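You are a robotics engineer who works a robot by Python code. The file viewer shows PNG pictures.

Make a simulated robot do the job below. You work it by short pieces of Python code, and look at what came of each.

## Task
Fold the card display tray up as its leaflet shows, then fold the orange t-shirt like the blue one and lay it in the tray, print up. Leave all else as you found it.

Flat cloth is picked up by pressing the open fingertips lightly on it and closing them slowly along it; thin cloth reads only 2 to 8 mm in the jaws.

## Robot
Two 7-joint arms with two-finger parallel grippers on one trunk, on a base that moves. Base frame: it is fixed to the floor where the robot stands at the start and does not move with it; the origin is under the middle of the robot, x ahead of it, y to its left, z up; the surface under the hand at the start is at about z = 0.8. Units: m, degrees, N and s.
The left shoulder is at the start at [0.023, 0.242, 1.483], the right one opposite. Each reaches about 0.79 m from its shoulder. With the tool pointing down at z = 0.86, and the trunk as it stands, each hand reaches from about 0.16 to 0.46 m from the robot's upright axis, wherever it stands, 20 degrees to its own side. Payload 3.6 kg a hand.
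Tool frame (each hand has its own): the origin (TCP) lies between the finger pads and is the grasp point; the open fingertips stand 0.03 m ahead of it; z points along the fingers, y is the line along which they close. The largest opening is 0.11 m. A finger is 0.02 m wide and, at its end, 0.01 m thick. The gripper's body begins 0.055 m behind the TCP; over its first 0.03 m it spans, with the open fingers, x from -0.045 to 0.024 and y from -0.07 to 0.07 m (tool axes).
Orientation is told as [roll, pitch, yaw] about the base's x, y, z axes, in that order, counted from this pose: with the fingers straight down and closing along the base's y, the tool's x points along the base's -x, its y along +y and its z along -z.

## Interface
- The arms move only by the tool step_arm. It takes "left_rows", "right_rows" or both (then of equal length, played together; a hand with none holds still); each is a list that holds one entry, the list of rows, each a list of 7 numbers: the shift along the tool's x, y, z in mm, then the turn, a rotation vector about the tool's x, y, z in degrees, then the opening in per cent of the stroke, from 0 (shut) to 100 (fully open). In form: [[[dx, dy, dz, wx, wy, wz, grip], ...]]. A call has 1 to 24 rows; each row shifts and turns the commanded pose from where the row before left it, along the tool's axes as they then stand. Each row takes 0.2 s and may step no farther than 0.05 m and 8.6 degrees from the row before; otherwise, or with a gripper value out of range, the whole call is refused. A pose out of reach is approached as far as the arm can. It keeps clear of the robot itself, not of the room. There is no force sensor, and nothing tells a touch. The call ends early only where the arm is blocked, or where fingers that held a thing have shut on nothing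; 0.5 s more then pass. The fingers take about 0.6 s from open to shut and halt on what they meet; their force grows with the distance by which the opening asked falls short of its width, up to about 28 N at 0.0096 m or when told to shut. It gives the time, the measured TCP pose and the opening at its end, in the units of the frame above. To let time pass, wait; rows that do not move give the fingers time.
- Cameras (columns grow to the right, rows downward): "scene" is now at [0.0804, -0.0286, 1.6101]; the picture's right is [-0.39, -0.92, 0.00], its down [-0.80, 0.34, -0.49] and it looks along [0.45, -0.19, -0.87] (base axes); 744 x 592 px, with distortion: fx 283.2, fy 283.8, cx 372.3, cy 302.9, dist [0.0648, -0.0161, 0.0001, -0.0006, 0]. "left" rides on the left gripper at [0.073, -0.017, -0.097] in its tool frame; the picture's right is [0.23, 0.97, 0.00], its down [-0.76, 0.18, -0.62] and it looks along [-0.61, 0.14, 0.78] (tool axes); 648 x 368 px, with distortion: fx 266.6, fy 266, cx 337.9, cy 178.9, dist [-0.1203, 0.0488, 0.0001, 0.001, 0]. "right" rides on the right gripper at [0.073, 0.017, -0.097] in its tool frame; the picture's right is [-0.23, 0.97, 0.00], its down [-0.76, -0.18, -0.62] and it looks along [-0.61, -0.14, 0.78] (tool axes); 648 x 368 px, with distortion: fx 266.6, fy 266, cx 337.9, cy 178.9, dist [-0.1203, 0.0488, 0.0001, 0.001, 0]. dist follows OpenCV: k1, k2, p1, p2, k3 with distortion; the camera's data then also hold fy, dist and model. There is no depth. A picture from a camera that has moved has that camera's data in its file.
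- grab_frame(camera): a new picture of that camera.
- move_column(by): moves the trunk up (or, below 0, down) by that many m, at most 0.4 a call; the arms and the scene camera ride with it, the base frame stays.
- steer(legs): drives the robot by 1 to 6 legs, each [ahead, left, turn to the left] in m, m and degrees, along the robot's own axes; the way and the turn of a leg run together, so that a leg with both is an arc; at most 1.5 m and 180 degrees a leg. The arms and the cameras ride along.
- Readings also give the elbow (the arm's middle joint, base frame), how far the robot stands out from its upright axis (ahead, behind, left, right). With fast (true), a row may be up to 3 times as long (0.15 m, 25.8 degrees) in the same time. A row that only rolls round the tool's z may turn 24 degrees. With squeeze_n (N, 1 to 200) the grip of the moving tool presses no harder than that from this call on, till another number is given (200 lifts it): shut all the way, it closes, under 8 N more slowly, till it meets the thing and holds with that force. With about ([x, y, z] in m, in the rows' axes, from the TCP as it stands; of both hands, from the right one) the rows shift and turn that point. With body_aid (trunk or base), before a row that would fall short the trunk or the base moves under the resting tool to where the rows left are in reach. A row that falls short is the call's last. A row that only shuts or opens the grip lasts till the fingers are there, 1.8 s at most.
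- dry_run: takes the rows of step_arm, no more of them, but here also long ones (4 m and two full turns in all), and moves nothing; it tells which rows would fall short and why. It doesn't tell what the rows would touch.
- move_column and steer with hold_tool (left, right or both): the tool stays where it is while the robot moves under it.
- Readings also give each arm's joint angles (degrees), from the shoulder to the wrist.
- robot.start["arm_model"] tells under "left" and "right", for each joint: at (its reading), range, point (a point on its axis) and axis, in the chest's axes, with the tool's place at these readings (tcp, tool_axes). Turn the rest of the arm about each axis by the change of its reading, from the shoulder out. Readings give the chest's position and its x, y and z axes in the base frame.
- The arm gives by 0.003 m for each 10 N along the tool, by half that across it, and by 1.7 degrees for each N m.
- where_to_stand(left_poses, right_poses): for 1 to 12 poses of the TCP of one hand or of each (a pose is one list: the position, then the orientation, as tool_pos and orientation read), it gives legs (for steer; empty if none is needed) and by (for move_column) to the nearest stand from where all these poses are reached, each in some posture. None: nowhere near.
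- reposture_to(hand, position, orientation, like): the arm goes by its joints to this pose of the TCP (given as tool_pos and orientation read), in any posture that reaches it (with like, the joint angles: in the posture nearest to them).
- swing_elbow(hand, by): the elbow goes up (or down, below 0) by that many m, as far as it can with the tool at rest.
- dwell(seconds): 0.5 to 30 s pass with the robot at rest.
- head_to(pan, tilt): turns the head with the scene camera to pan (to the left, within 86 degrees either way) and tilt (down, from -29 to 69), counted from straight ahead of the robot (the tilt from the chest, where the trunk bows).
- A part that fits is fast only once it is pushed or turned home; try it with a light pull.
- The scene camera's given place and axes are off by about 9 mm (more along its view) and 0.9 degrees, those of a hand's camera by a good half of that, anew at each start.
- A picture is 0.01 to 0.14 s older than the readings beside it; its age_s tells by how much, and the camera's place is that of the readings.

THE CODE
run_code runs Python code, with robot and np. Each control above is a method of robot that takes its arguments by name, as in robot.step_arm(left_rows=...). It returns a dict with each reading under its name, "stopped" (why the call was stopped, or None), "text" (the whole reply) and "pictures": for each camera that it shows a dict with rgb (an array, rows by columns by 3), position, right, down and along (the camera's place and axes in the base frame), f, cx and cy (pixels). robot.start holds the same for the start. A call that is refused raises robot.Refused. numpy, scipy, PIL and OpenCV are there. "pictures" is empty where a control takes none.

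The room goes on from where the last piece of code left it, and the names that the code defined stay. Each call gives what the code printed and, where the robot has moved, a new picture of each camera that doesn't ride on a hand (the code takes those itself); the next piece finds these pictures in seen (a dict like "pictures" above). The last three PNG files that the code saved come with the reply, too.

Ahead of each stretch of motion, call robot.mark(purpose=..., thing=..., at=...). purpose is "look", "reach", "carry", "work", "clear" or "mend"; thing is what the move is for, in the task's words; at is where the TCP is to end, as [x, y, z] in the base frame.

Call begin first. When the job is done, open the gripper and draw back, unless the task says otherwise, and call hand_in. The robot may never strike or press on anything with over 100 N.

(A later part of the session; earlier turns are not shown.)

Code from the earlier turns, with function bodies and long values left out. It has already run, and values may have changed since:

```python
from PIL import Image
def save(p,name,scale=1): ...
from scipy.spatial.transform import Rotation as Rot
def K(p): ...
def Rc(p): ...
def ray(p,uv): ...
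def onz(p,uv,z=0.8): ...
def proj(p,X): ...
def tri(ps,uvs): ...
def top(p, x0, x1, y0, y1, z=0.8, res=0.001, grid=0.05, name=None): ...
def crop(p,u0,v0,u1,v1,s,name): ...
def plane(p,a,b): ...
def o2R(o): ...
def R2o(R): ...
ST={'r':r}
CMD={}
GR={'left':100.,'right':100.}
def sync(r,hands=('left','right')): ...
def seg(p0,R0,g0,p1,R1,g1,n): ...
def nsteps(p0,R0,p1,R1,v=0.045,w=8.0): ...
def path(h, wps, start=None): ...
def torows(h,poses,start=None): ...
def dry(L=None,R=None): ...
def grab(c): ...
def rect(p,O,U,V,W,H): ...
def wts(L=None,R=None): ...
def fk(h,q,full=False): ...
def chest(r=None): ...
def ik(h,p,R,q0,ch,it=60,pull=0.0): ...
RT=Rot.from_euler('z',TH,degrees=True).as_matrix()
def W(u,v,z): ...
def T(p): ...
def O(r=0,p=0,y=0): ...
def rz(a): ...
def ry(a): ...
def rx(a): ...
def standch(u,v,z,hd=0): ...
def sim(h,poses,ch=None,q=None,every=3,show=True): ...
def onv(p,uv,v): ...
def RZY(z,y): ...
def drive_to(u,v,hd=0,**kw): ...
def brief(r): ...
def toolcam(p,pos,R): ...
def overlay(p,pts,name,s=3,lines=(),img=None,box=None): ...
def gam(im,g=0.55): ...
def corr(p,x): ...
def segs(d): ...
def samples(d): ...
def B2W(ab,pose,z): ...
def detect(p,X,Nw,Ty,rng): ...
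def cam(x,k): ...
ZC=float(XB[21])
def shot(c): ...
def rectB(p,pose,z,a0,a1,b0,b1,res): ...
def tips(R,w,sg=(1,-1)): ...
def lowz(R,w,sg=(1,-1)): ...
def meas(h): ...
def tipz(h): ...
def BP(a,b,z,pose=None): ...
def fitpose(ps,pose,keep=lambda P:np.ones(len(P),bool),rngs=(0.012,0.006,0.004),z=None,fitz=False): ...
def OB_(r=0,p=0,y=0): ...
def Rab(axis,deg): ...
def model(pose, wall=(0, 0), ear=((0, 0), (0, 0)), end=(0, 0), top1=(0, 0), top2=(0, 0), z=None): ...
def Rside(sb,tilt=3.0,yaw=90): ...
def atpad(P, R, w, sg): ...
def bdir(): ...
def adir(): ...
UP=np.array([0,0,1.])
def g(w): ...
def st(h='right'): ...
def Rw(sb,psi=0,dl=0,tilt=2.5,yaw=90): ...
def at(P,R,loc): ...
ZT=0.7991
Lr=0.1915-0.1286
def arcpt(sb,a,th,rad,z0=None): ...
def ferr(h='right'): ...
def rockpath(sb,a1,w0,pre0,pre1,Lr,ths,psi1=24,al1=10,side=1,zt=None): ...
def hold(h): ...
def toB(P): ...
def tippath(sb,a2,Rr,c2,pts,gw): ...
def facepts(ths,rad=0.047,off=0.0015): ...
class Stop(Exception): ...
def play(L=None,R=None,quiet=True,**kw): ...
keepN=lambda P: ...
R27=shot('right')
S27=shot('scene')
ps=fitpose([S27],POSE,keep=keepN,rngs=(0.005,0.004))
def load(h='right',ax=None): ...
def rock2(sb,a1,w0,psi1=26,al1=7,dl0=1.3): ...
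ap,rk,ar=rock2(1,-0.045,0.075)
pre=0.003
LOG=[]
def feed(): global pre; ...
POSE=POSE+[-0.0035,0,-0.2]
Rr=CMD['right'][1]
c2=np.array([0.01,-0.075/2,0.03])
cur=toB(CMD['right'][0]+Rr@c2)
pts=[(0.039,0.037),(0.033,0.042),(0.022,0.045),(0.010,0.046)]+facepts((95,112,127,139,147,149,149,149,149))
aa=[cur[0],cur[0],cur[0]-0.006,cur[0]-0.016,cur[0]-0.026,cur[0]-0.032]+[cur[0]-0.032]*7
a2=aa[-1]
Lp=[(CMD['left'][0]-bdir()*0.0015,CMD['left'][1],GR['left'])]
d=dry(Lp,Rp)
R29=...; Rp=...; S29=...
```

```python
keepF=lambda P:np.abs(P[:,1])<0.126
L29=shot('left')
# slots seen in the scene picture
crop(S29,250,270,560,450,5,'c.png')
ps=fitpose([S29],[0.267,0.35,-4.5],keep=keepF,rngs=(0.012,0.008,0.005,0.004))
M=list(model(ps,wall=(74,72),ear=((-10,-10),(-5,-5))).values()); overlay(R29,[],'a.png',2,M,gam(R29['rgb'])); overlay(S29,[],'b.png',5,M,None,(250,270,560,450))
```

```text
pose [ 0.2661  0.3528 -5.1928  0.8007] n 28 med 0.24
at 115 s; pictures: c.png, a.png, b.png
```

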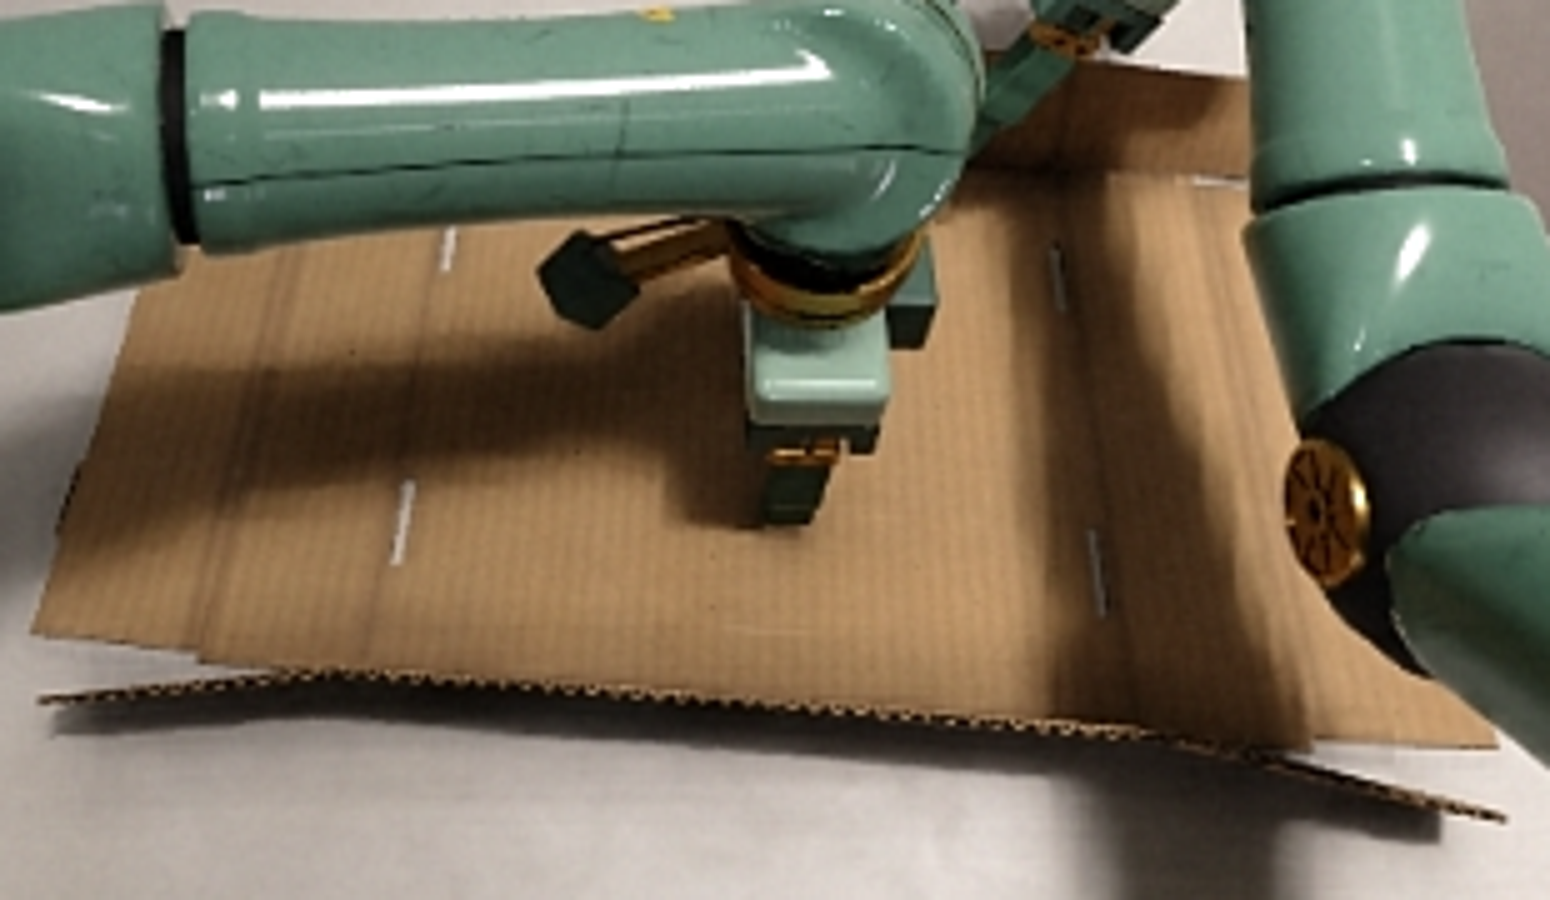

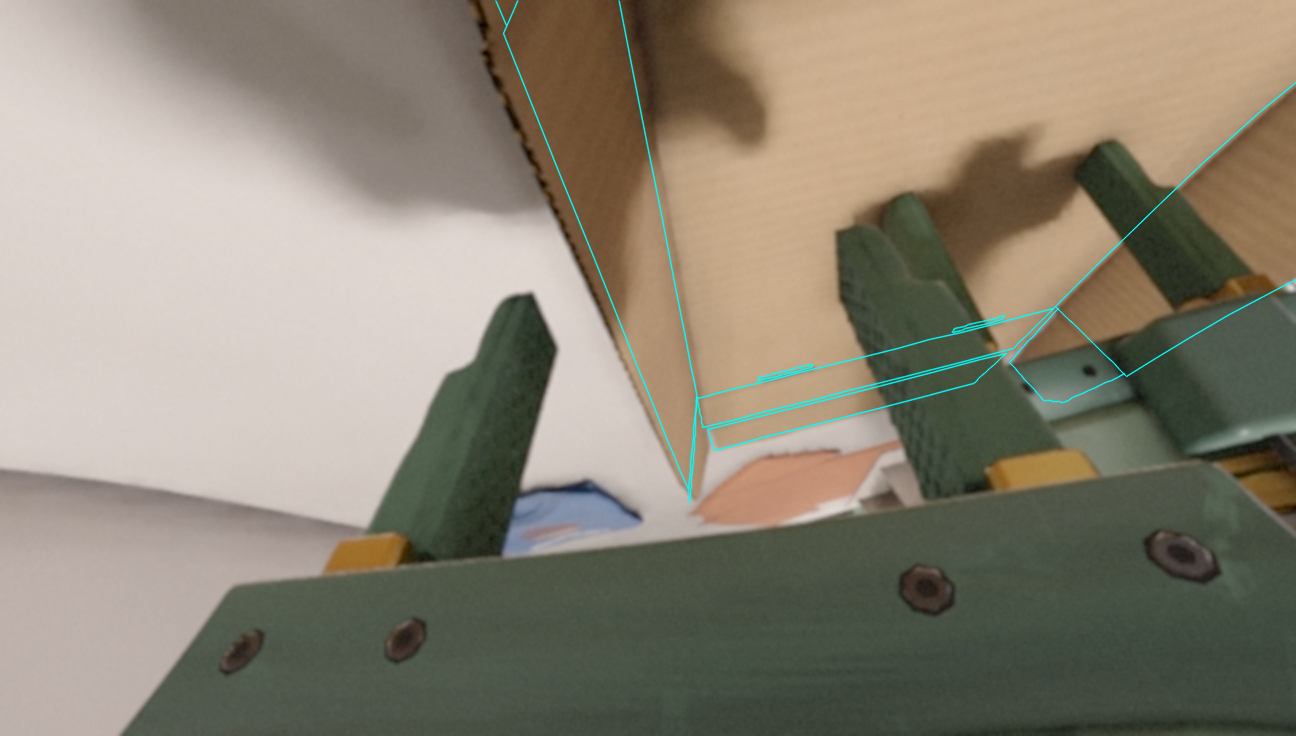

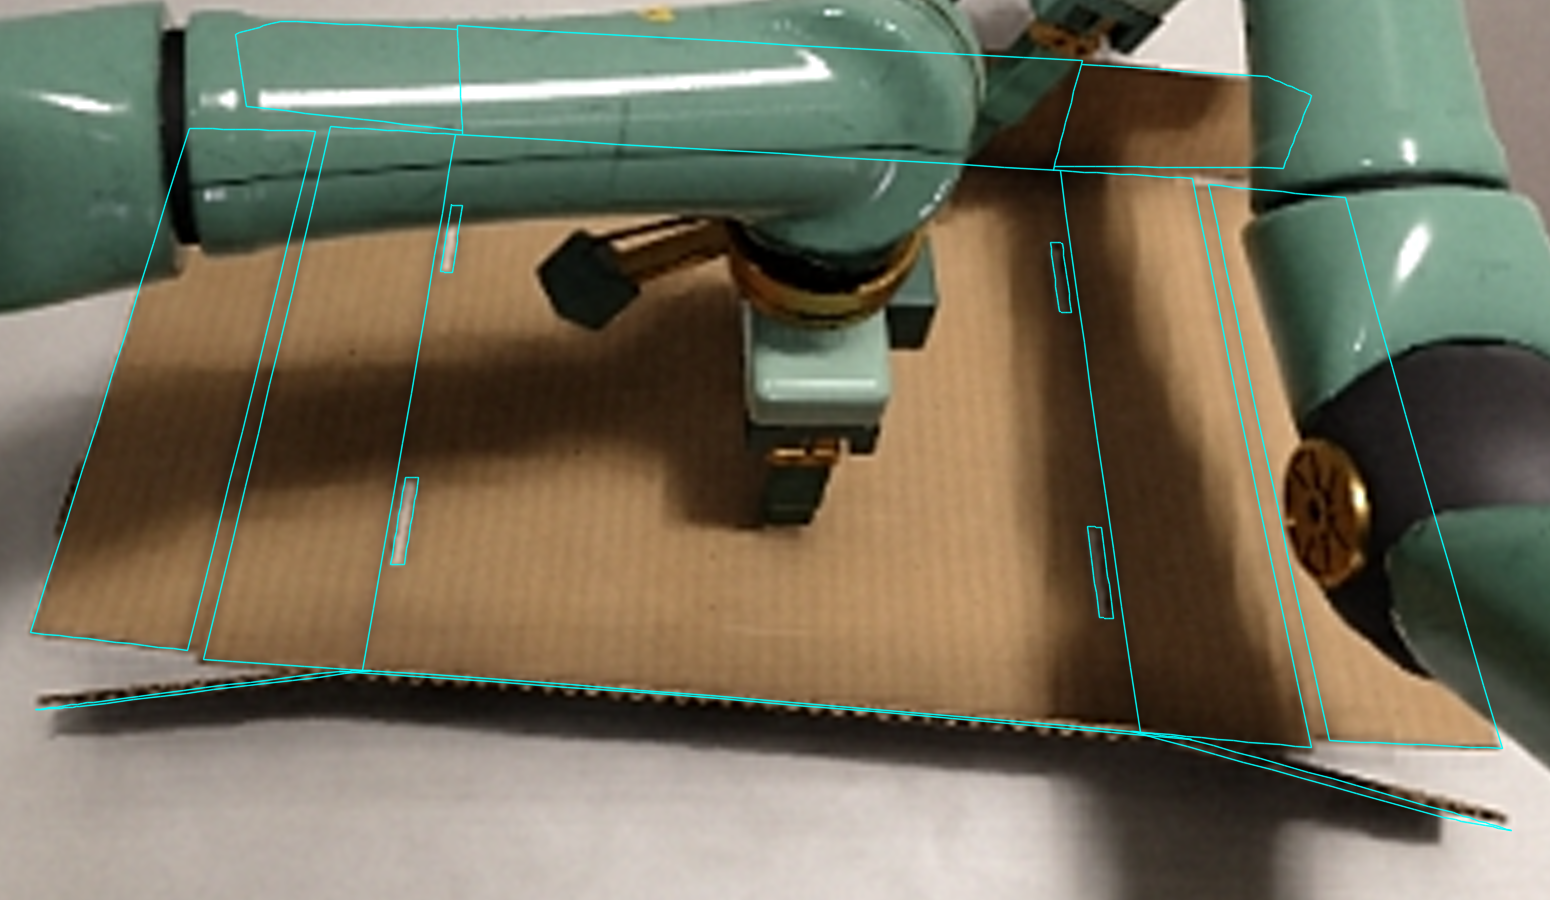

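```python
POSE=np.array([0.2652,0.3535,-5.2]); WALL=[74,69]
def Bv(v): # (a,b,z) direction -> base
    return RT@rz(POSE[2])@np.array([v[1],v[0],v[2]],float)
def fingerpts(w=0.0):
    P_=[]
    for zz,th in ((0,0.006),(0.003,0.01),(0.01,0.0105),(0.02,0.011),(0.024,0.016),(0.03,0.017),(0.04,0.018),(0.05,0.019),(0.06,0.02)):
        for xx in(.01,-.01):
            for s in(1,-1): P_.append([xx,s*(w/2+th),0.03-zz])
    return np.array(P_)
def earframe(sb,sa,e,tw):
    t=np.radians(tw); e=np.radians(e)
    hd=np.array([0,sb*np.cos(t),np.sin(t)]); nin=np.array([0,-sb*np.sin(t),np.cos(t)]); d0=np.array([sa,0,0.])
    dd=np.cos(e)*d0+np.sin(e)*nin; nout=np.sin(e)*d0-np.cos(e)*nin
    return BP(sa*0.1437,sb*0.1286,ZC),Bv(hd),Bv(dd),Bv(nout)
def earpose(sb,sa,e,Rq,d=0.068,ztip=0.03,gap=0.0,zt=None):
    tw=WALL[(sb+1)//2]; o,hd,dd,no=earframe(sb,sa,e,tw)
    p=o+0.03*hd+d*dd+0.012*no; tipc=np.array([p[0],p[1],(ZT if zt is None else zt)+ztip])
    F=(fingerpts()-[0,0,0.03])@Rq.T+tipc-o; m=(F@hd<0.058)&(F@hd>0.0)
    nh=no*[1,1,0]; nh/=np.linalg.norm(nh)
    tipc=tipc+nh*(gap+0.002-(F[m]@no).min())/(nh@no)
    return (tipc-Rq@[0,0,0.03],Rq,0)
RP=OB_()*0+RT@rz(POSE[2])@rx(22)@o2R([0,0,90])
def earsweep(sb,sa,Rq,e0,emax=140,**k):
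    es=[e0+5]+list(np.linspace(e0+25,emax,6))+[emax+2,emax+2]
    return [earpose(sb,sa,e,Rq,**k) for e in es],[earpose(sb,sa,e,Rq,**k) for e in (emax-20,emax-45,emax-70)]
s0=earpose(1,-1,0,RP,gap=0.012); sw,bk=earsweep(1,-1,RP,0)
Rp=path('right',[(CMD['right'][0]+UP*0.03-adir()*0.02,None,60,1),(s0[0]+UP*0.05+adir()*0.03,RP,10,2),(s0[0]+UP*0.025,RP,0,1),(s0[0],RP,0,1)])+sw
print([np.round(toB(p[0]+p[1]@[0,0,0.03]),3).tolist() for p in Rp])
Lp=[(meas('left')[0]-UP*0.004,CMD['left'][1],GR['left'])]
d=dry(Lp,Rp+bk)
if 'every row' in d['text']:
    robot.mark(purpose='work',thing='far right ear of the card display tray',at=list(Rp[-1][0]))
    play(Lp,Rp); st(); R30=shot('right'); S30=shot('scene')
    play(hold('left'),bk+[earpose(1,-1,50,RP)]); st(); R31=shot('right'); S31=shot('scene')
    M=[model(POSE,wall=WALL,ear=((-9,-9),(t,0)))[k] for t in (120,140) for k in ('e10',)]; overlay(R30,[],'a.png',2,M,gam(R30['rgb']))
    M=[model(POSE,wall=WALL,ear=((-9,-9),(t,0)))[k] for t in (50,70) for k in ('e10',)]; overlay(R31,[],'b.png',2,M,gam(R31['rgb'])); overlay(S31,[],'c.png',5,M,None,(350,240,600,450))
```

```text
[[-0.092, 0.131, 0.89], [-0.122, 0.148, 0.886], [-0.152, 0.166, 0.883], [-0.182, 0.184, 0.879], [-0.212, 0.184, 0.854], [-0.212, 0.184, 0.829], [-0.214, 0.164, 0.829], [-0.217, 0.136, 0.829], [-0.201, 0.102, 0.829], [-0.176, 0.083, 0.829], [-0.151, 0.075, 0.829], [-0.127, 0.076, 0.829], [-0.103, 0.086, 0.829], [-0.101, 0.087, 0.829], [-0.101, 0.087, 0.829]]
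every row is in reach
w 0.0 err [ 0.3  0.1 -0.9] tip [np.float64(0.8244), np.float64(0.8244)] rot [ 0.  -0.  -0.1] t 118.0
w 0.0 err [ 0.3 -0.  -0.3] tip [np.float64(0.825), np.float64(0.825)] rot [0.2 0.1 0. ] t 119.3
at 119 s; pictures: scene, a.png, b.png, c.png
```

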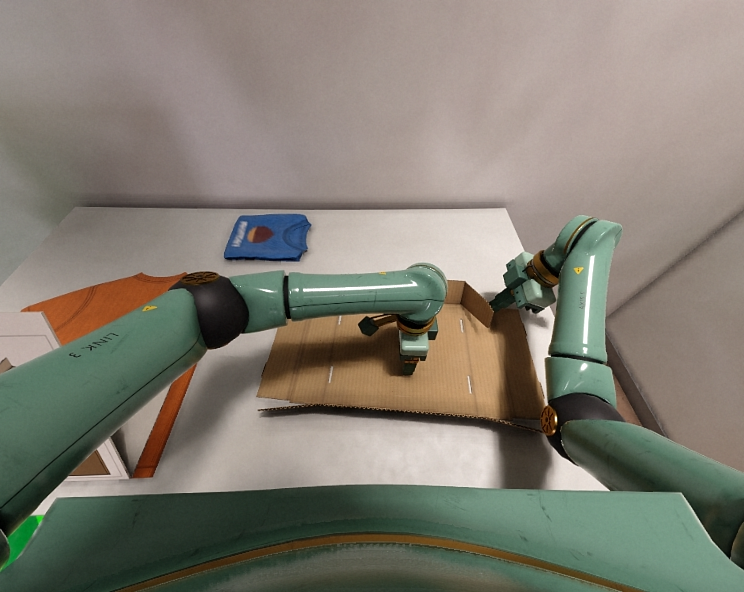

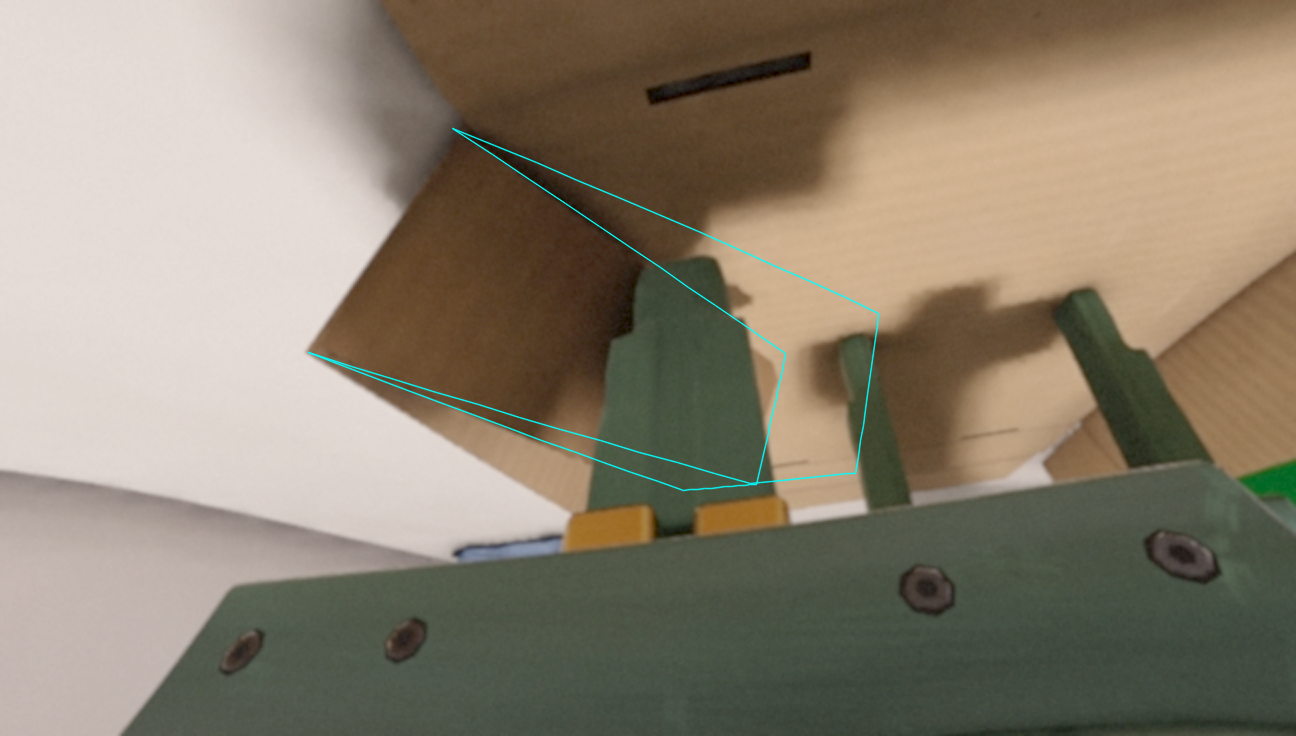

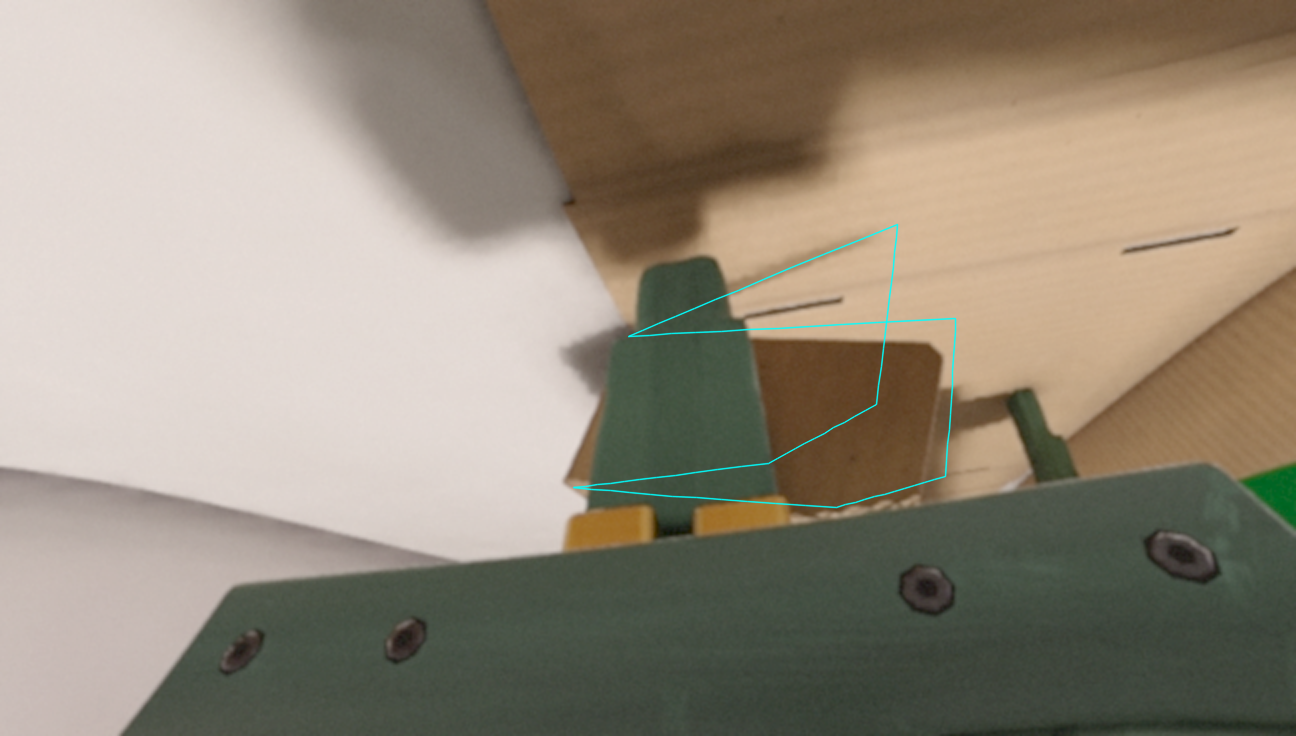

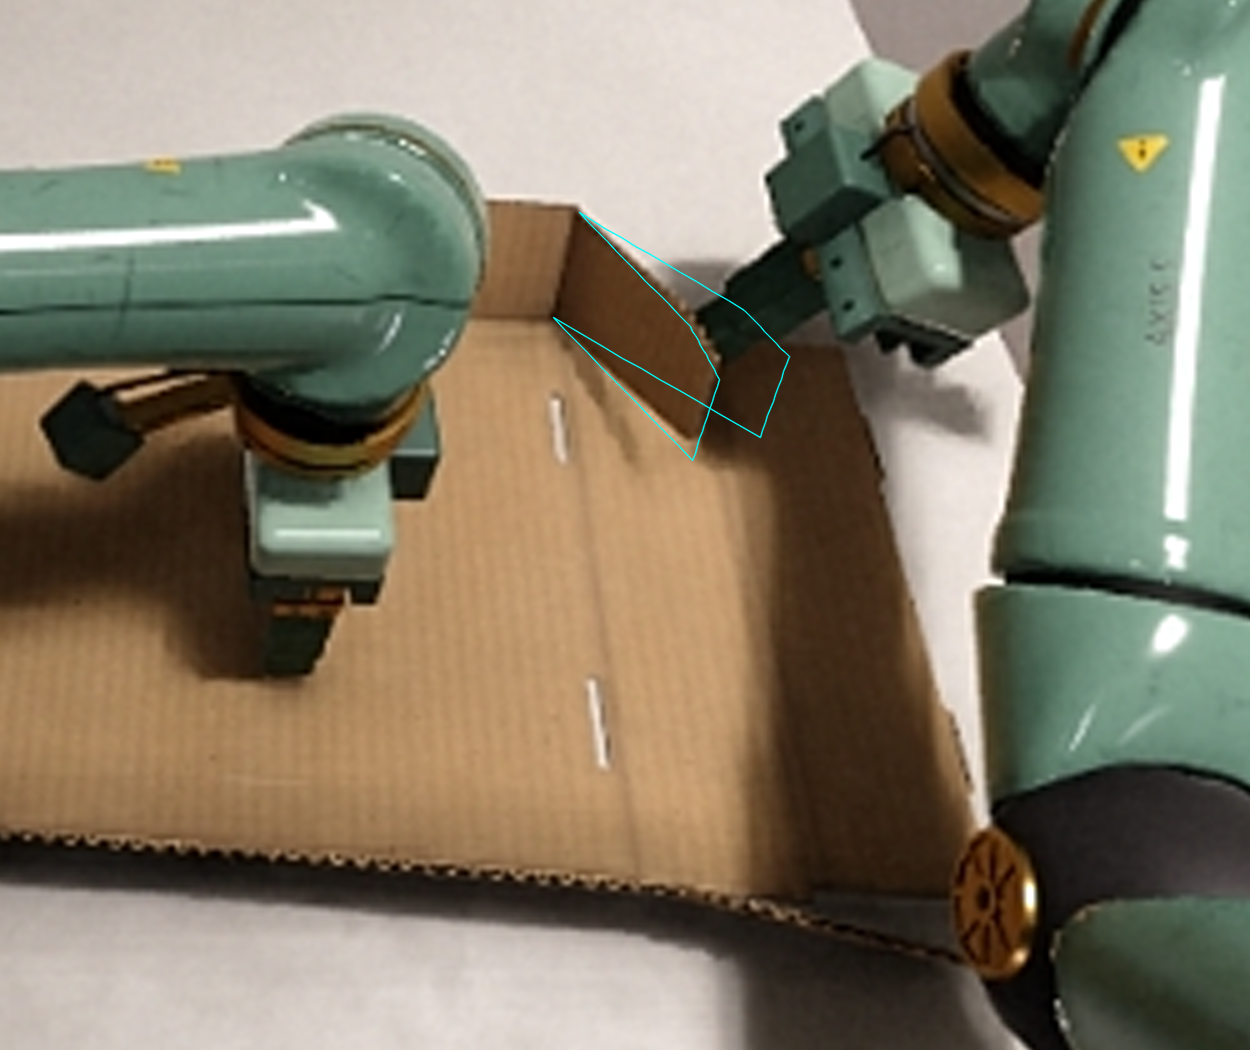

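```python
s0=earpose(-1,-1,-9,RP,gap=0.012); sw,bk=earsweep(-1,-1,RP,-9,emax=140)
tp=lambda a,b,z,Rq=RP: BP(a,b,z)-Rq@[0,0,0.03]
Rp=path('right',[(tp(-0.225,0.02,0.85),RP,0,2),(tp(-0.225,-0.10,0.878),RP,0,3),(s0[0]+UP*0.048,RP,0,2),(s0[0]+UP*0.022,RP,0,1),(s0[0],RP,0,1)])+sw
d=dry(hold('left'),Rp+bk)
if 'every row' in d['text']:
    robot.mark(purpose='work',thing='near right ear of the card display tray',at=list(Rp[-1][0]))
    play(hold('left'),Rp); st(); R32=shot('right')
    play(hold('left'),bk+[earpose(-1,-1,52,RP)],quiet=False); R33=shot('right'); S33=shot('scene')
    M=list(model(POSE,wall=WALL,ear=((70,-9),(72,0))).values()); overlay(R33,[],'b.png',2,M,gam(R33['rgb'])); overlay(S33,[],'c.png',4,M,None,(250,240,600,450))
```

```text
right hand would fall short: row 7 (row 7: joint 4, 5, 6 at its end (1 is at the shoulder); short by 0.034 m and 0.0 degrees; another posture of the arm reaches the last pose; with body_aid the robot looks for a place from which the rows are in reach)
at 119 s; pictures: scene
```

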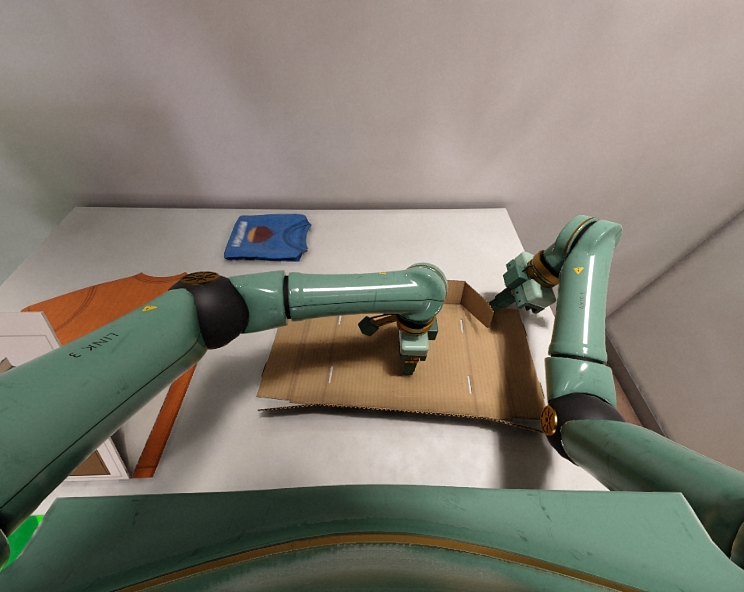

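```python
for name,RN in (('same',RP),('lean10',RT@rz(POSE[2])@rx(8)@o2R([0,0,90])),('back',RT@rz(POSE[2])@ry(-8)@rx(15)@o2R([0,0,75]))):
    s0=earpose(-1,-1,-9,RN,gap=0.010); sw,bk=earsweep(-1,-1,RN,-9,emax=140)
    Rp=path('right',[(tp(-0.25,0.0,0.83),RP,0,3),(tp(-0.278,-0.11,0.828,RN),RN,0,3),(tp(-0.275,-0.175,0.828,RN),RN,0,2),(tp(-0.25,-0.198,0.828,RN),RN,0,1),(s0[0],RN,0,1)])+sw
    print(name,np.round(toB(s0[0]+RN@[0,0,0.03]),3)); d=dry(hold('left'),Rp+bk)
    if 'every row' in d['text']: break
sim('right',Rp+bk)
```

```text
same [-0.204 -0.187  0.829]
every row is in reach
0 [0.311 0.121 0.857] q [ 25  10  12  94 145 155  27] err 0.0000 elb [0.04 0.11 0.94] wr [0.3  0.05 1.03]
3 [0.204 0.087 0.857] q [  6  18  18 114 155 159  27] err 0.0000 elb [-0.07  0.07  0.93] wr [0.2  0.02 1.03]
6 [0.097 0.08  0.856] q [-14  14  30 130 158 160  21] err 0.0000 elb [-0.17  0.09  0.93] wr [0.09 0.01 1.03]
9 [0.06  0.156 0.857] q [-22   4  21 142 153 155  28] err 0.0000 elb [-0.21  0.15  0.94] wr [0.05 0.08 1.03]
12 [0.139 0.146 0.857] q [ -7  12  15 130 154 157  34] err 0.0000 elb [-0.13  0.1   0.92] wr [0.13 0.07 1.03]
15 [0.181 0.221 0.857] q [  1   8   0 126 149 153  47] err 0.0000 elb [-0.09  0.13  0.91] wr [0.17 0.15 1.03]
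18 [0.171 0.25  0.857] q [  0   6  -4 128 147 151  51] err 0.0000 elb [-0.09  0.15  0.91] wr [0.16 0.18 1.03]
21 [0.169 0.172 0.857] q [ -1  12   9 127 153 155  40] err 0.0000 elb [-0.1   0.11  0.92] wr [0.16 0.1  1.03]
at 119 s; pictures: scene
```

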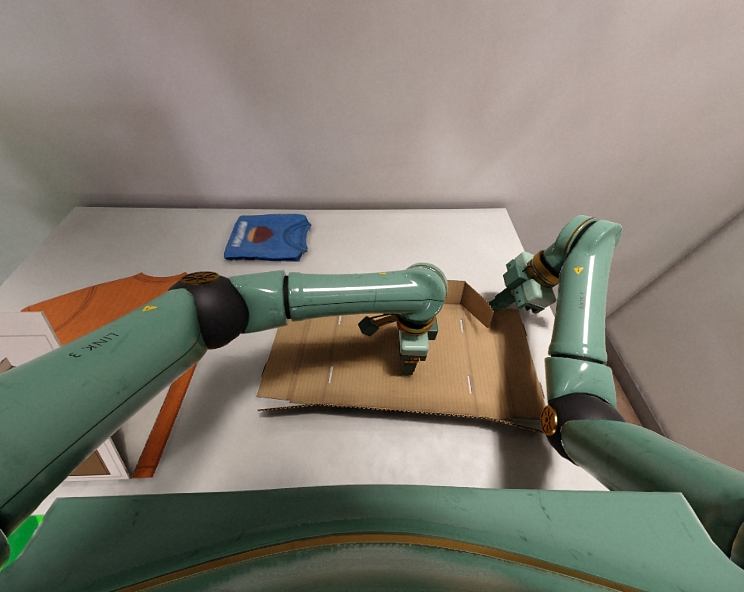

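```python
robot.mark(purpose='work',thing='near right ear of the card display tray',at=list(Rp[-1][0]))
play(hold('left'),Rp); st(); R32=shot('right')
play(hold('left'),bk+[earpose(-1,-1,52,RP)],quiet=False); R33=shot('right'); S33=shot('scene')
M=list(model(POSE,wall=WALL,ear=((70,-9),(72,0))).values()); overlay(R33,[],'b.png',2,M,gam(R33['rgb'])); overlay(S33,[],'c.png',4,M,None,(250,240,600,450))
```

```text
w 0.0 err [ 0.1  0.1 -0.1] tip [np.float64(0.8252), np.float64(0.8252)] rot [-0.2  0.   0. ] t 123.2
stopped: None t 124.4 chest [-0.104  0.42   1.222]
  left [0.2535 0.3387 0.8334] [  0.3  -0.1 -91.6] w 0.0779 err mm [-0.  -0.4  4. ] deg 0.4 elb [0.19 0.62 1.07] q [  68   -2  -92   78   93 -100   22]
  right [0.1531 0.1555 0.8568] [ -0.  -22.1  84.7] w 0.0 err mm [-0.1  0.4 -0.1] deg 0.1 elb [-0.11  0.12  0.91] q [ -4   9  14 129 143 165  26]
at 124 s; pictures: scene, b.png, c.png
```

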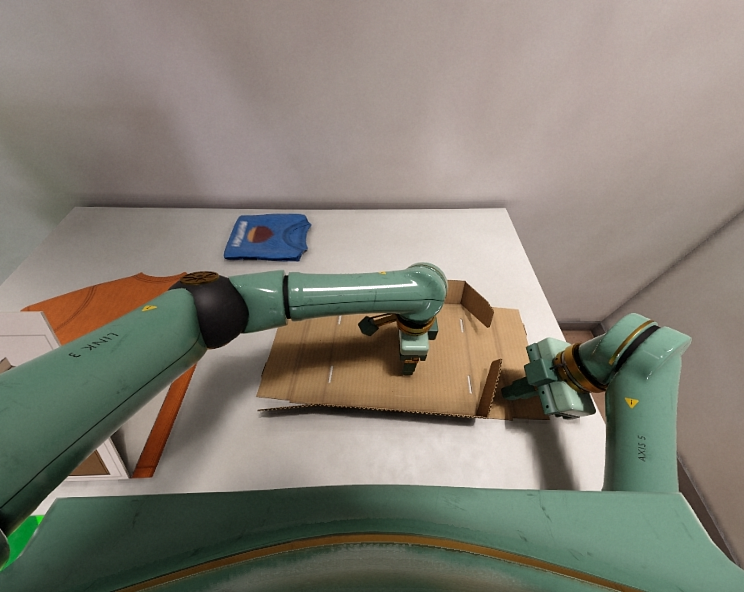

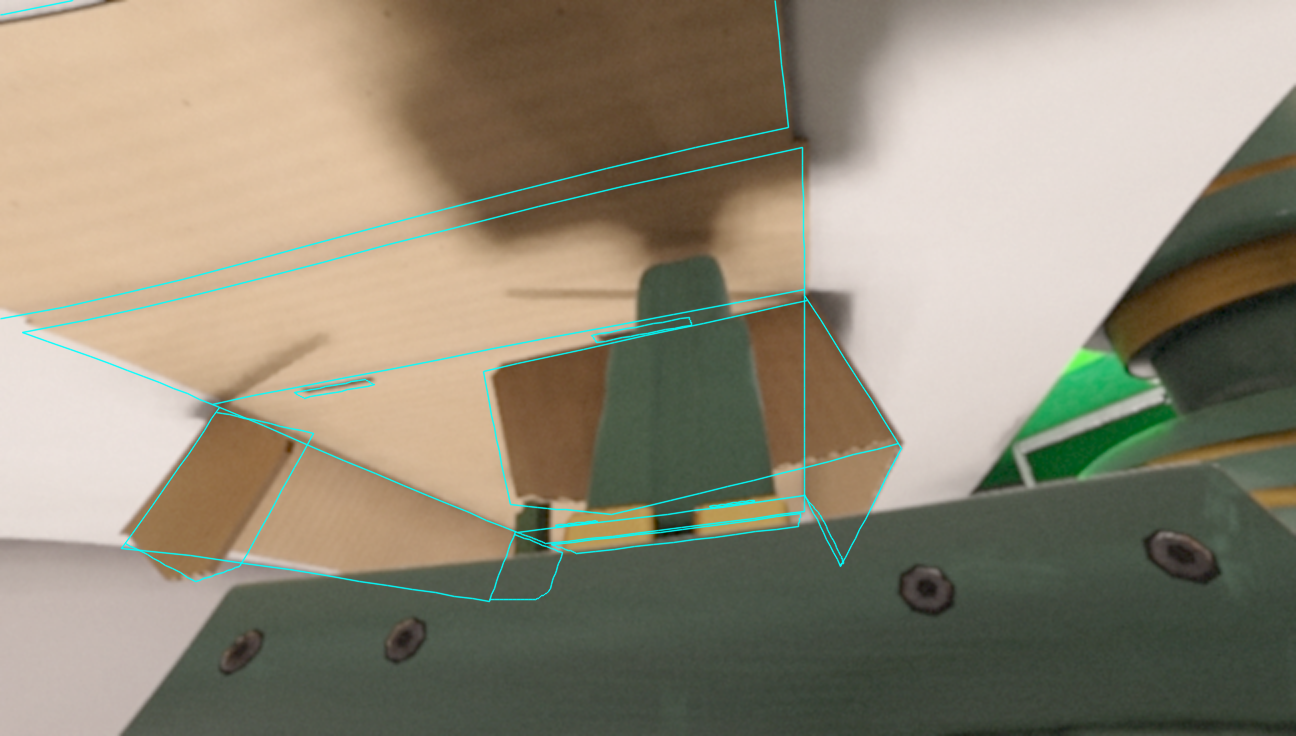

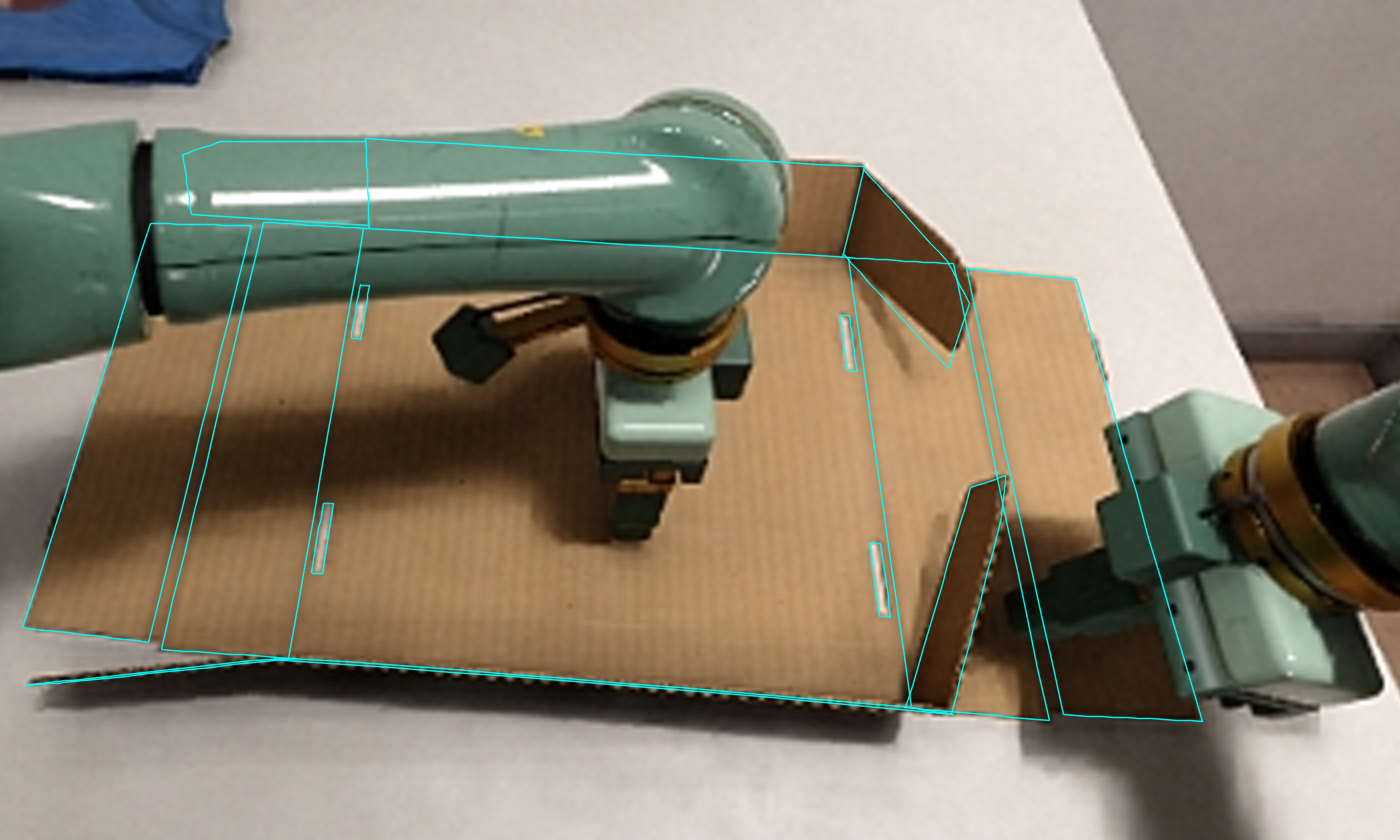

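```python
aA,bA,_=toB(meas('left')[0]); zA=meas('left')[0][2]; RA0=meas('left')[1]; RA0=O(0,0,-91.6)
P1=np.array([0.272,0.235,2.5])
RH=O(0,0,90)
Rp=path('right',[(tp(-0.225,-0.075,0.87),RP,10,1),(W(0.21,0.10,0.945),RT@rx(14)@o2R([0,0,88]),50,3),(W(0.26,0.10,0.95),RT@rx(8)@o2R([0,0,90]),g(0.075),3)])
ss=[0.5-0.5*np.cos(np.pi*t) for t in np.arange(1,13)/12]
Lp=[(BP(aA,bA,zA-0.0035),RA0,GR['left'])]*3+[(BP(aA,bA,zA-0.0035,POSE+(P1-POSE)*s),rz((P1[2]-POSE[2])*s)@RA0,GR['left']) for s in ss]
d=dry(Lp,Rp)
if 'every row' in d['text']:
    robot.mark(purpose='carry',thing='card display tray',at=list(Lp[-1][0]))
    play(Lp,Rp,quiet=False); S34=shot('scene'); R34=shot('right'); L34=shot('left')
    crop(S34,270,230,640,450,4,'a.png'); save(R34,'b.png',2)
```

```text
left hand would fall short: row 12, 13, 14 (row 12: joint 2 at its end (1 is at the shoulder); short by 0.009 m and 0.0 degrees; the last pose is in reach with the trunk moved by -0.15 m; with body_aid the robot looks for a place from which the rows are in reach)
right hand would fall short: row 4, 5 (row 4: joint 5, 6 at its end (1 is at the shoulder); short by 0.009 m and 1.0 degrees; another posture of the arm reaches the last pose; with body_aid the robot looks for a place from which the rows are in reach)
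at 124 s; pictures: scene
```

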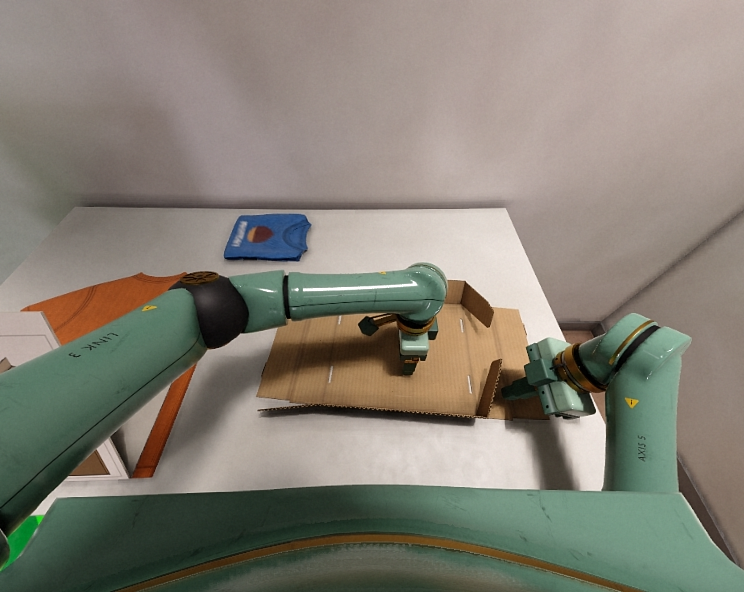

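```python
robot.mark(purpose='reach',thing='card display tray',at=list(BP(-0.03,0,0.83)))
r=robot.swing_elbow(hand='right',by=0.12); ST['r']=r; brief(r)
RH=OB_(0,0,90); aH=-0.03; ZR=0.8015
Rp=path('right',[(tp(-0.225,-0.075,0.87),RP,10,1),(BP(-0.21,-0.04,0.94),RT@rx(12)@o2R([0,0,85]),50,2),(BP(-0.15,-0.015,0.945),RH,g(0.075),2),(BP(-0.07,0,0.93),RH,g(0.075),3),(BP(aH,0,0.87),RH,g(0.075),2),(BP(aH,0,ZR+0.036),RH,g(0.075),1),(BP(aH,0,ZR+0.03-0.004),RH,g(0.075),2)])
RPL=RT@rx(-12)@o2R([0,0,-90])
Lp=path('left',[(CMD['left'][0]+UP*0.04+adir()*0.01,None,50,1),(BP(0.06,0.02,0.92),None,20,2),(BP(0.13,0.08,0.935),RPL,0,3)])
dry(Lp,Rp); sim('left',Lp)
```

```text
stopped: None t 125.2 chest [-0.104  0.42   1.222]
  left [0.2535 0.3387 0.8334] [  0.3  -0.1 -91.6] w 0.0779 err mm [-0.  -0.4  4. ] deg 0.4 elb [0.19 0.62 1.07] q [  68   -2  -92   78   93 -100   22]
  right [0.1535 0.1554 0.8563] [  0.1 -21.9  84.6] w 0.0 err mm [ 0.3  0.4 -0.6] deg 0.2 elb [-0.12  0.1   0.92] q [ -5  13  12 129 156 155  39]
every row is in reach
0 [0.254 0.349 0.869] q [  72    0  -91   84   98 -104   26] err 0.0000 elb [0.2  0.63 1.09] wr [0.25 0.35 1.06]
3 [0.313 0.433 0.925] q [  77   16  -84   91  105 -105   17] err 0.0000 elb [0.21 0.72 1.12] wr [0.31 0.45 1.11]
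5 [0.357 0.476 0.935] q [  74   23  -76   88  106 -100    2] err 0.0000 elb [0.2  0.76 1.11] wr [0.36 0.52 1.12]
at 125 s; pictures: scene
```

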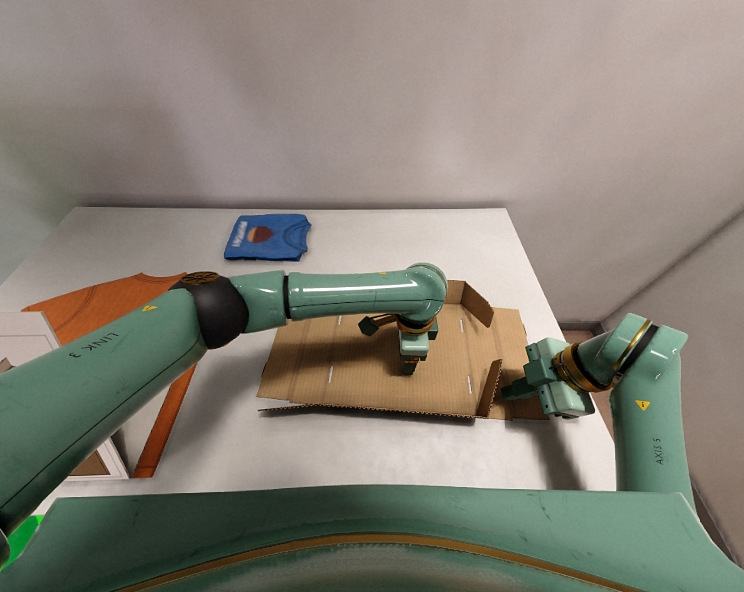

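```python
play(Lp,Rp,quiet=False); print(tipz('right'))
S34=shot('scene'); ps=fitpose([S34],POSE,keep=keepF,rngs=(0.006,0.004))
zH=meas('right')[0][2]
P1=np.array([0.275,0.235,2.5]); ss=[0.5-0.5*np.cos(np.pi*t) for t in np.arange(1,13)/12]
Rp=[(BP(aH,0,zH-0.004,POSE+(P1-POSE)*s),rz((P1[2]-POSE[2])*s)@RH,GR['right']) for s in ss]
d=dry(R=Rp)
if 'every row' in d['text']:
    robot.mark(purpose='carry',thing='card display tray',at=list(Rp[-1][0]))
    play(R=Rp,quiet=False); S35=shot('scene'); R35=shot('right'); L35=shot('left')
    crop(S35,270,230,640,450,4,'a.png'); save(L35,'b.png',2)
```

```text
stopped: None t 128.3 chest [-0.104  0.419  1.222]
  left [0.3554 0.4762 0.9341] [  0.2 -12.1 -90. ] w 0.0 err mm [-1.3  0.5 -0.9] deg 0.2 elb [0.2  0.76 1.11] q [ 74  24 -76  88 105 -99   2]
  right [0.2634 0.3239 0.832 ] [ 0.  -0.2 84.7] w 0.0747 err mm [0.9 0.3 4.5] deg 0.2 elb [0.06 0.14 0.94] q [ 30  11 -41 101 148 143  84]
[np.float64(0.802), np.float64(0.802)]
pose [ 0.2659  0.3532 -5.18    0.8007] n 36 med 0.24
every row is in reach
stopped: None t 130.9 chest [-0.104  0.42   1.222]
  left [0.3555 0.4769 0.9338] [  0.1 -12.2 -90. ] w 0.0 err mm [-1.2  1.2 -1.2] deg 0.2 elb [0.2  0.76 1.11] q [ 74  24 -76  88 106 -99   2]
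  right [0.2776 0.2081 0.8312] [ 0.1 -0.4 92.5] w 0.0746 err mm [1.3 3.  3.2] deg 0.4 elb [0.03 0.08 0.94] q [ 24  20 -25 104 151 143  61]
at 131 s; pictures: scene, a.png, b.png
```

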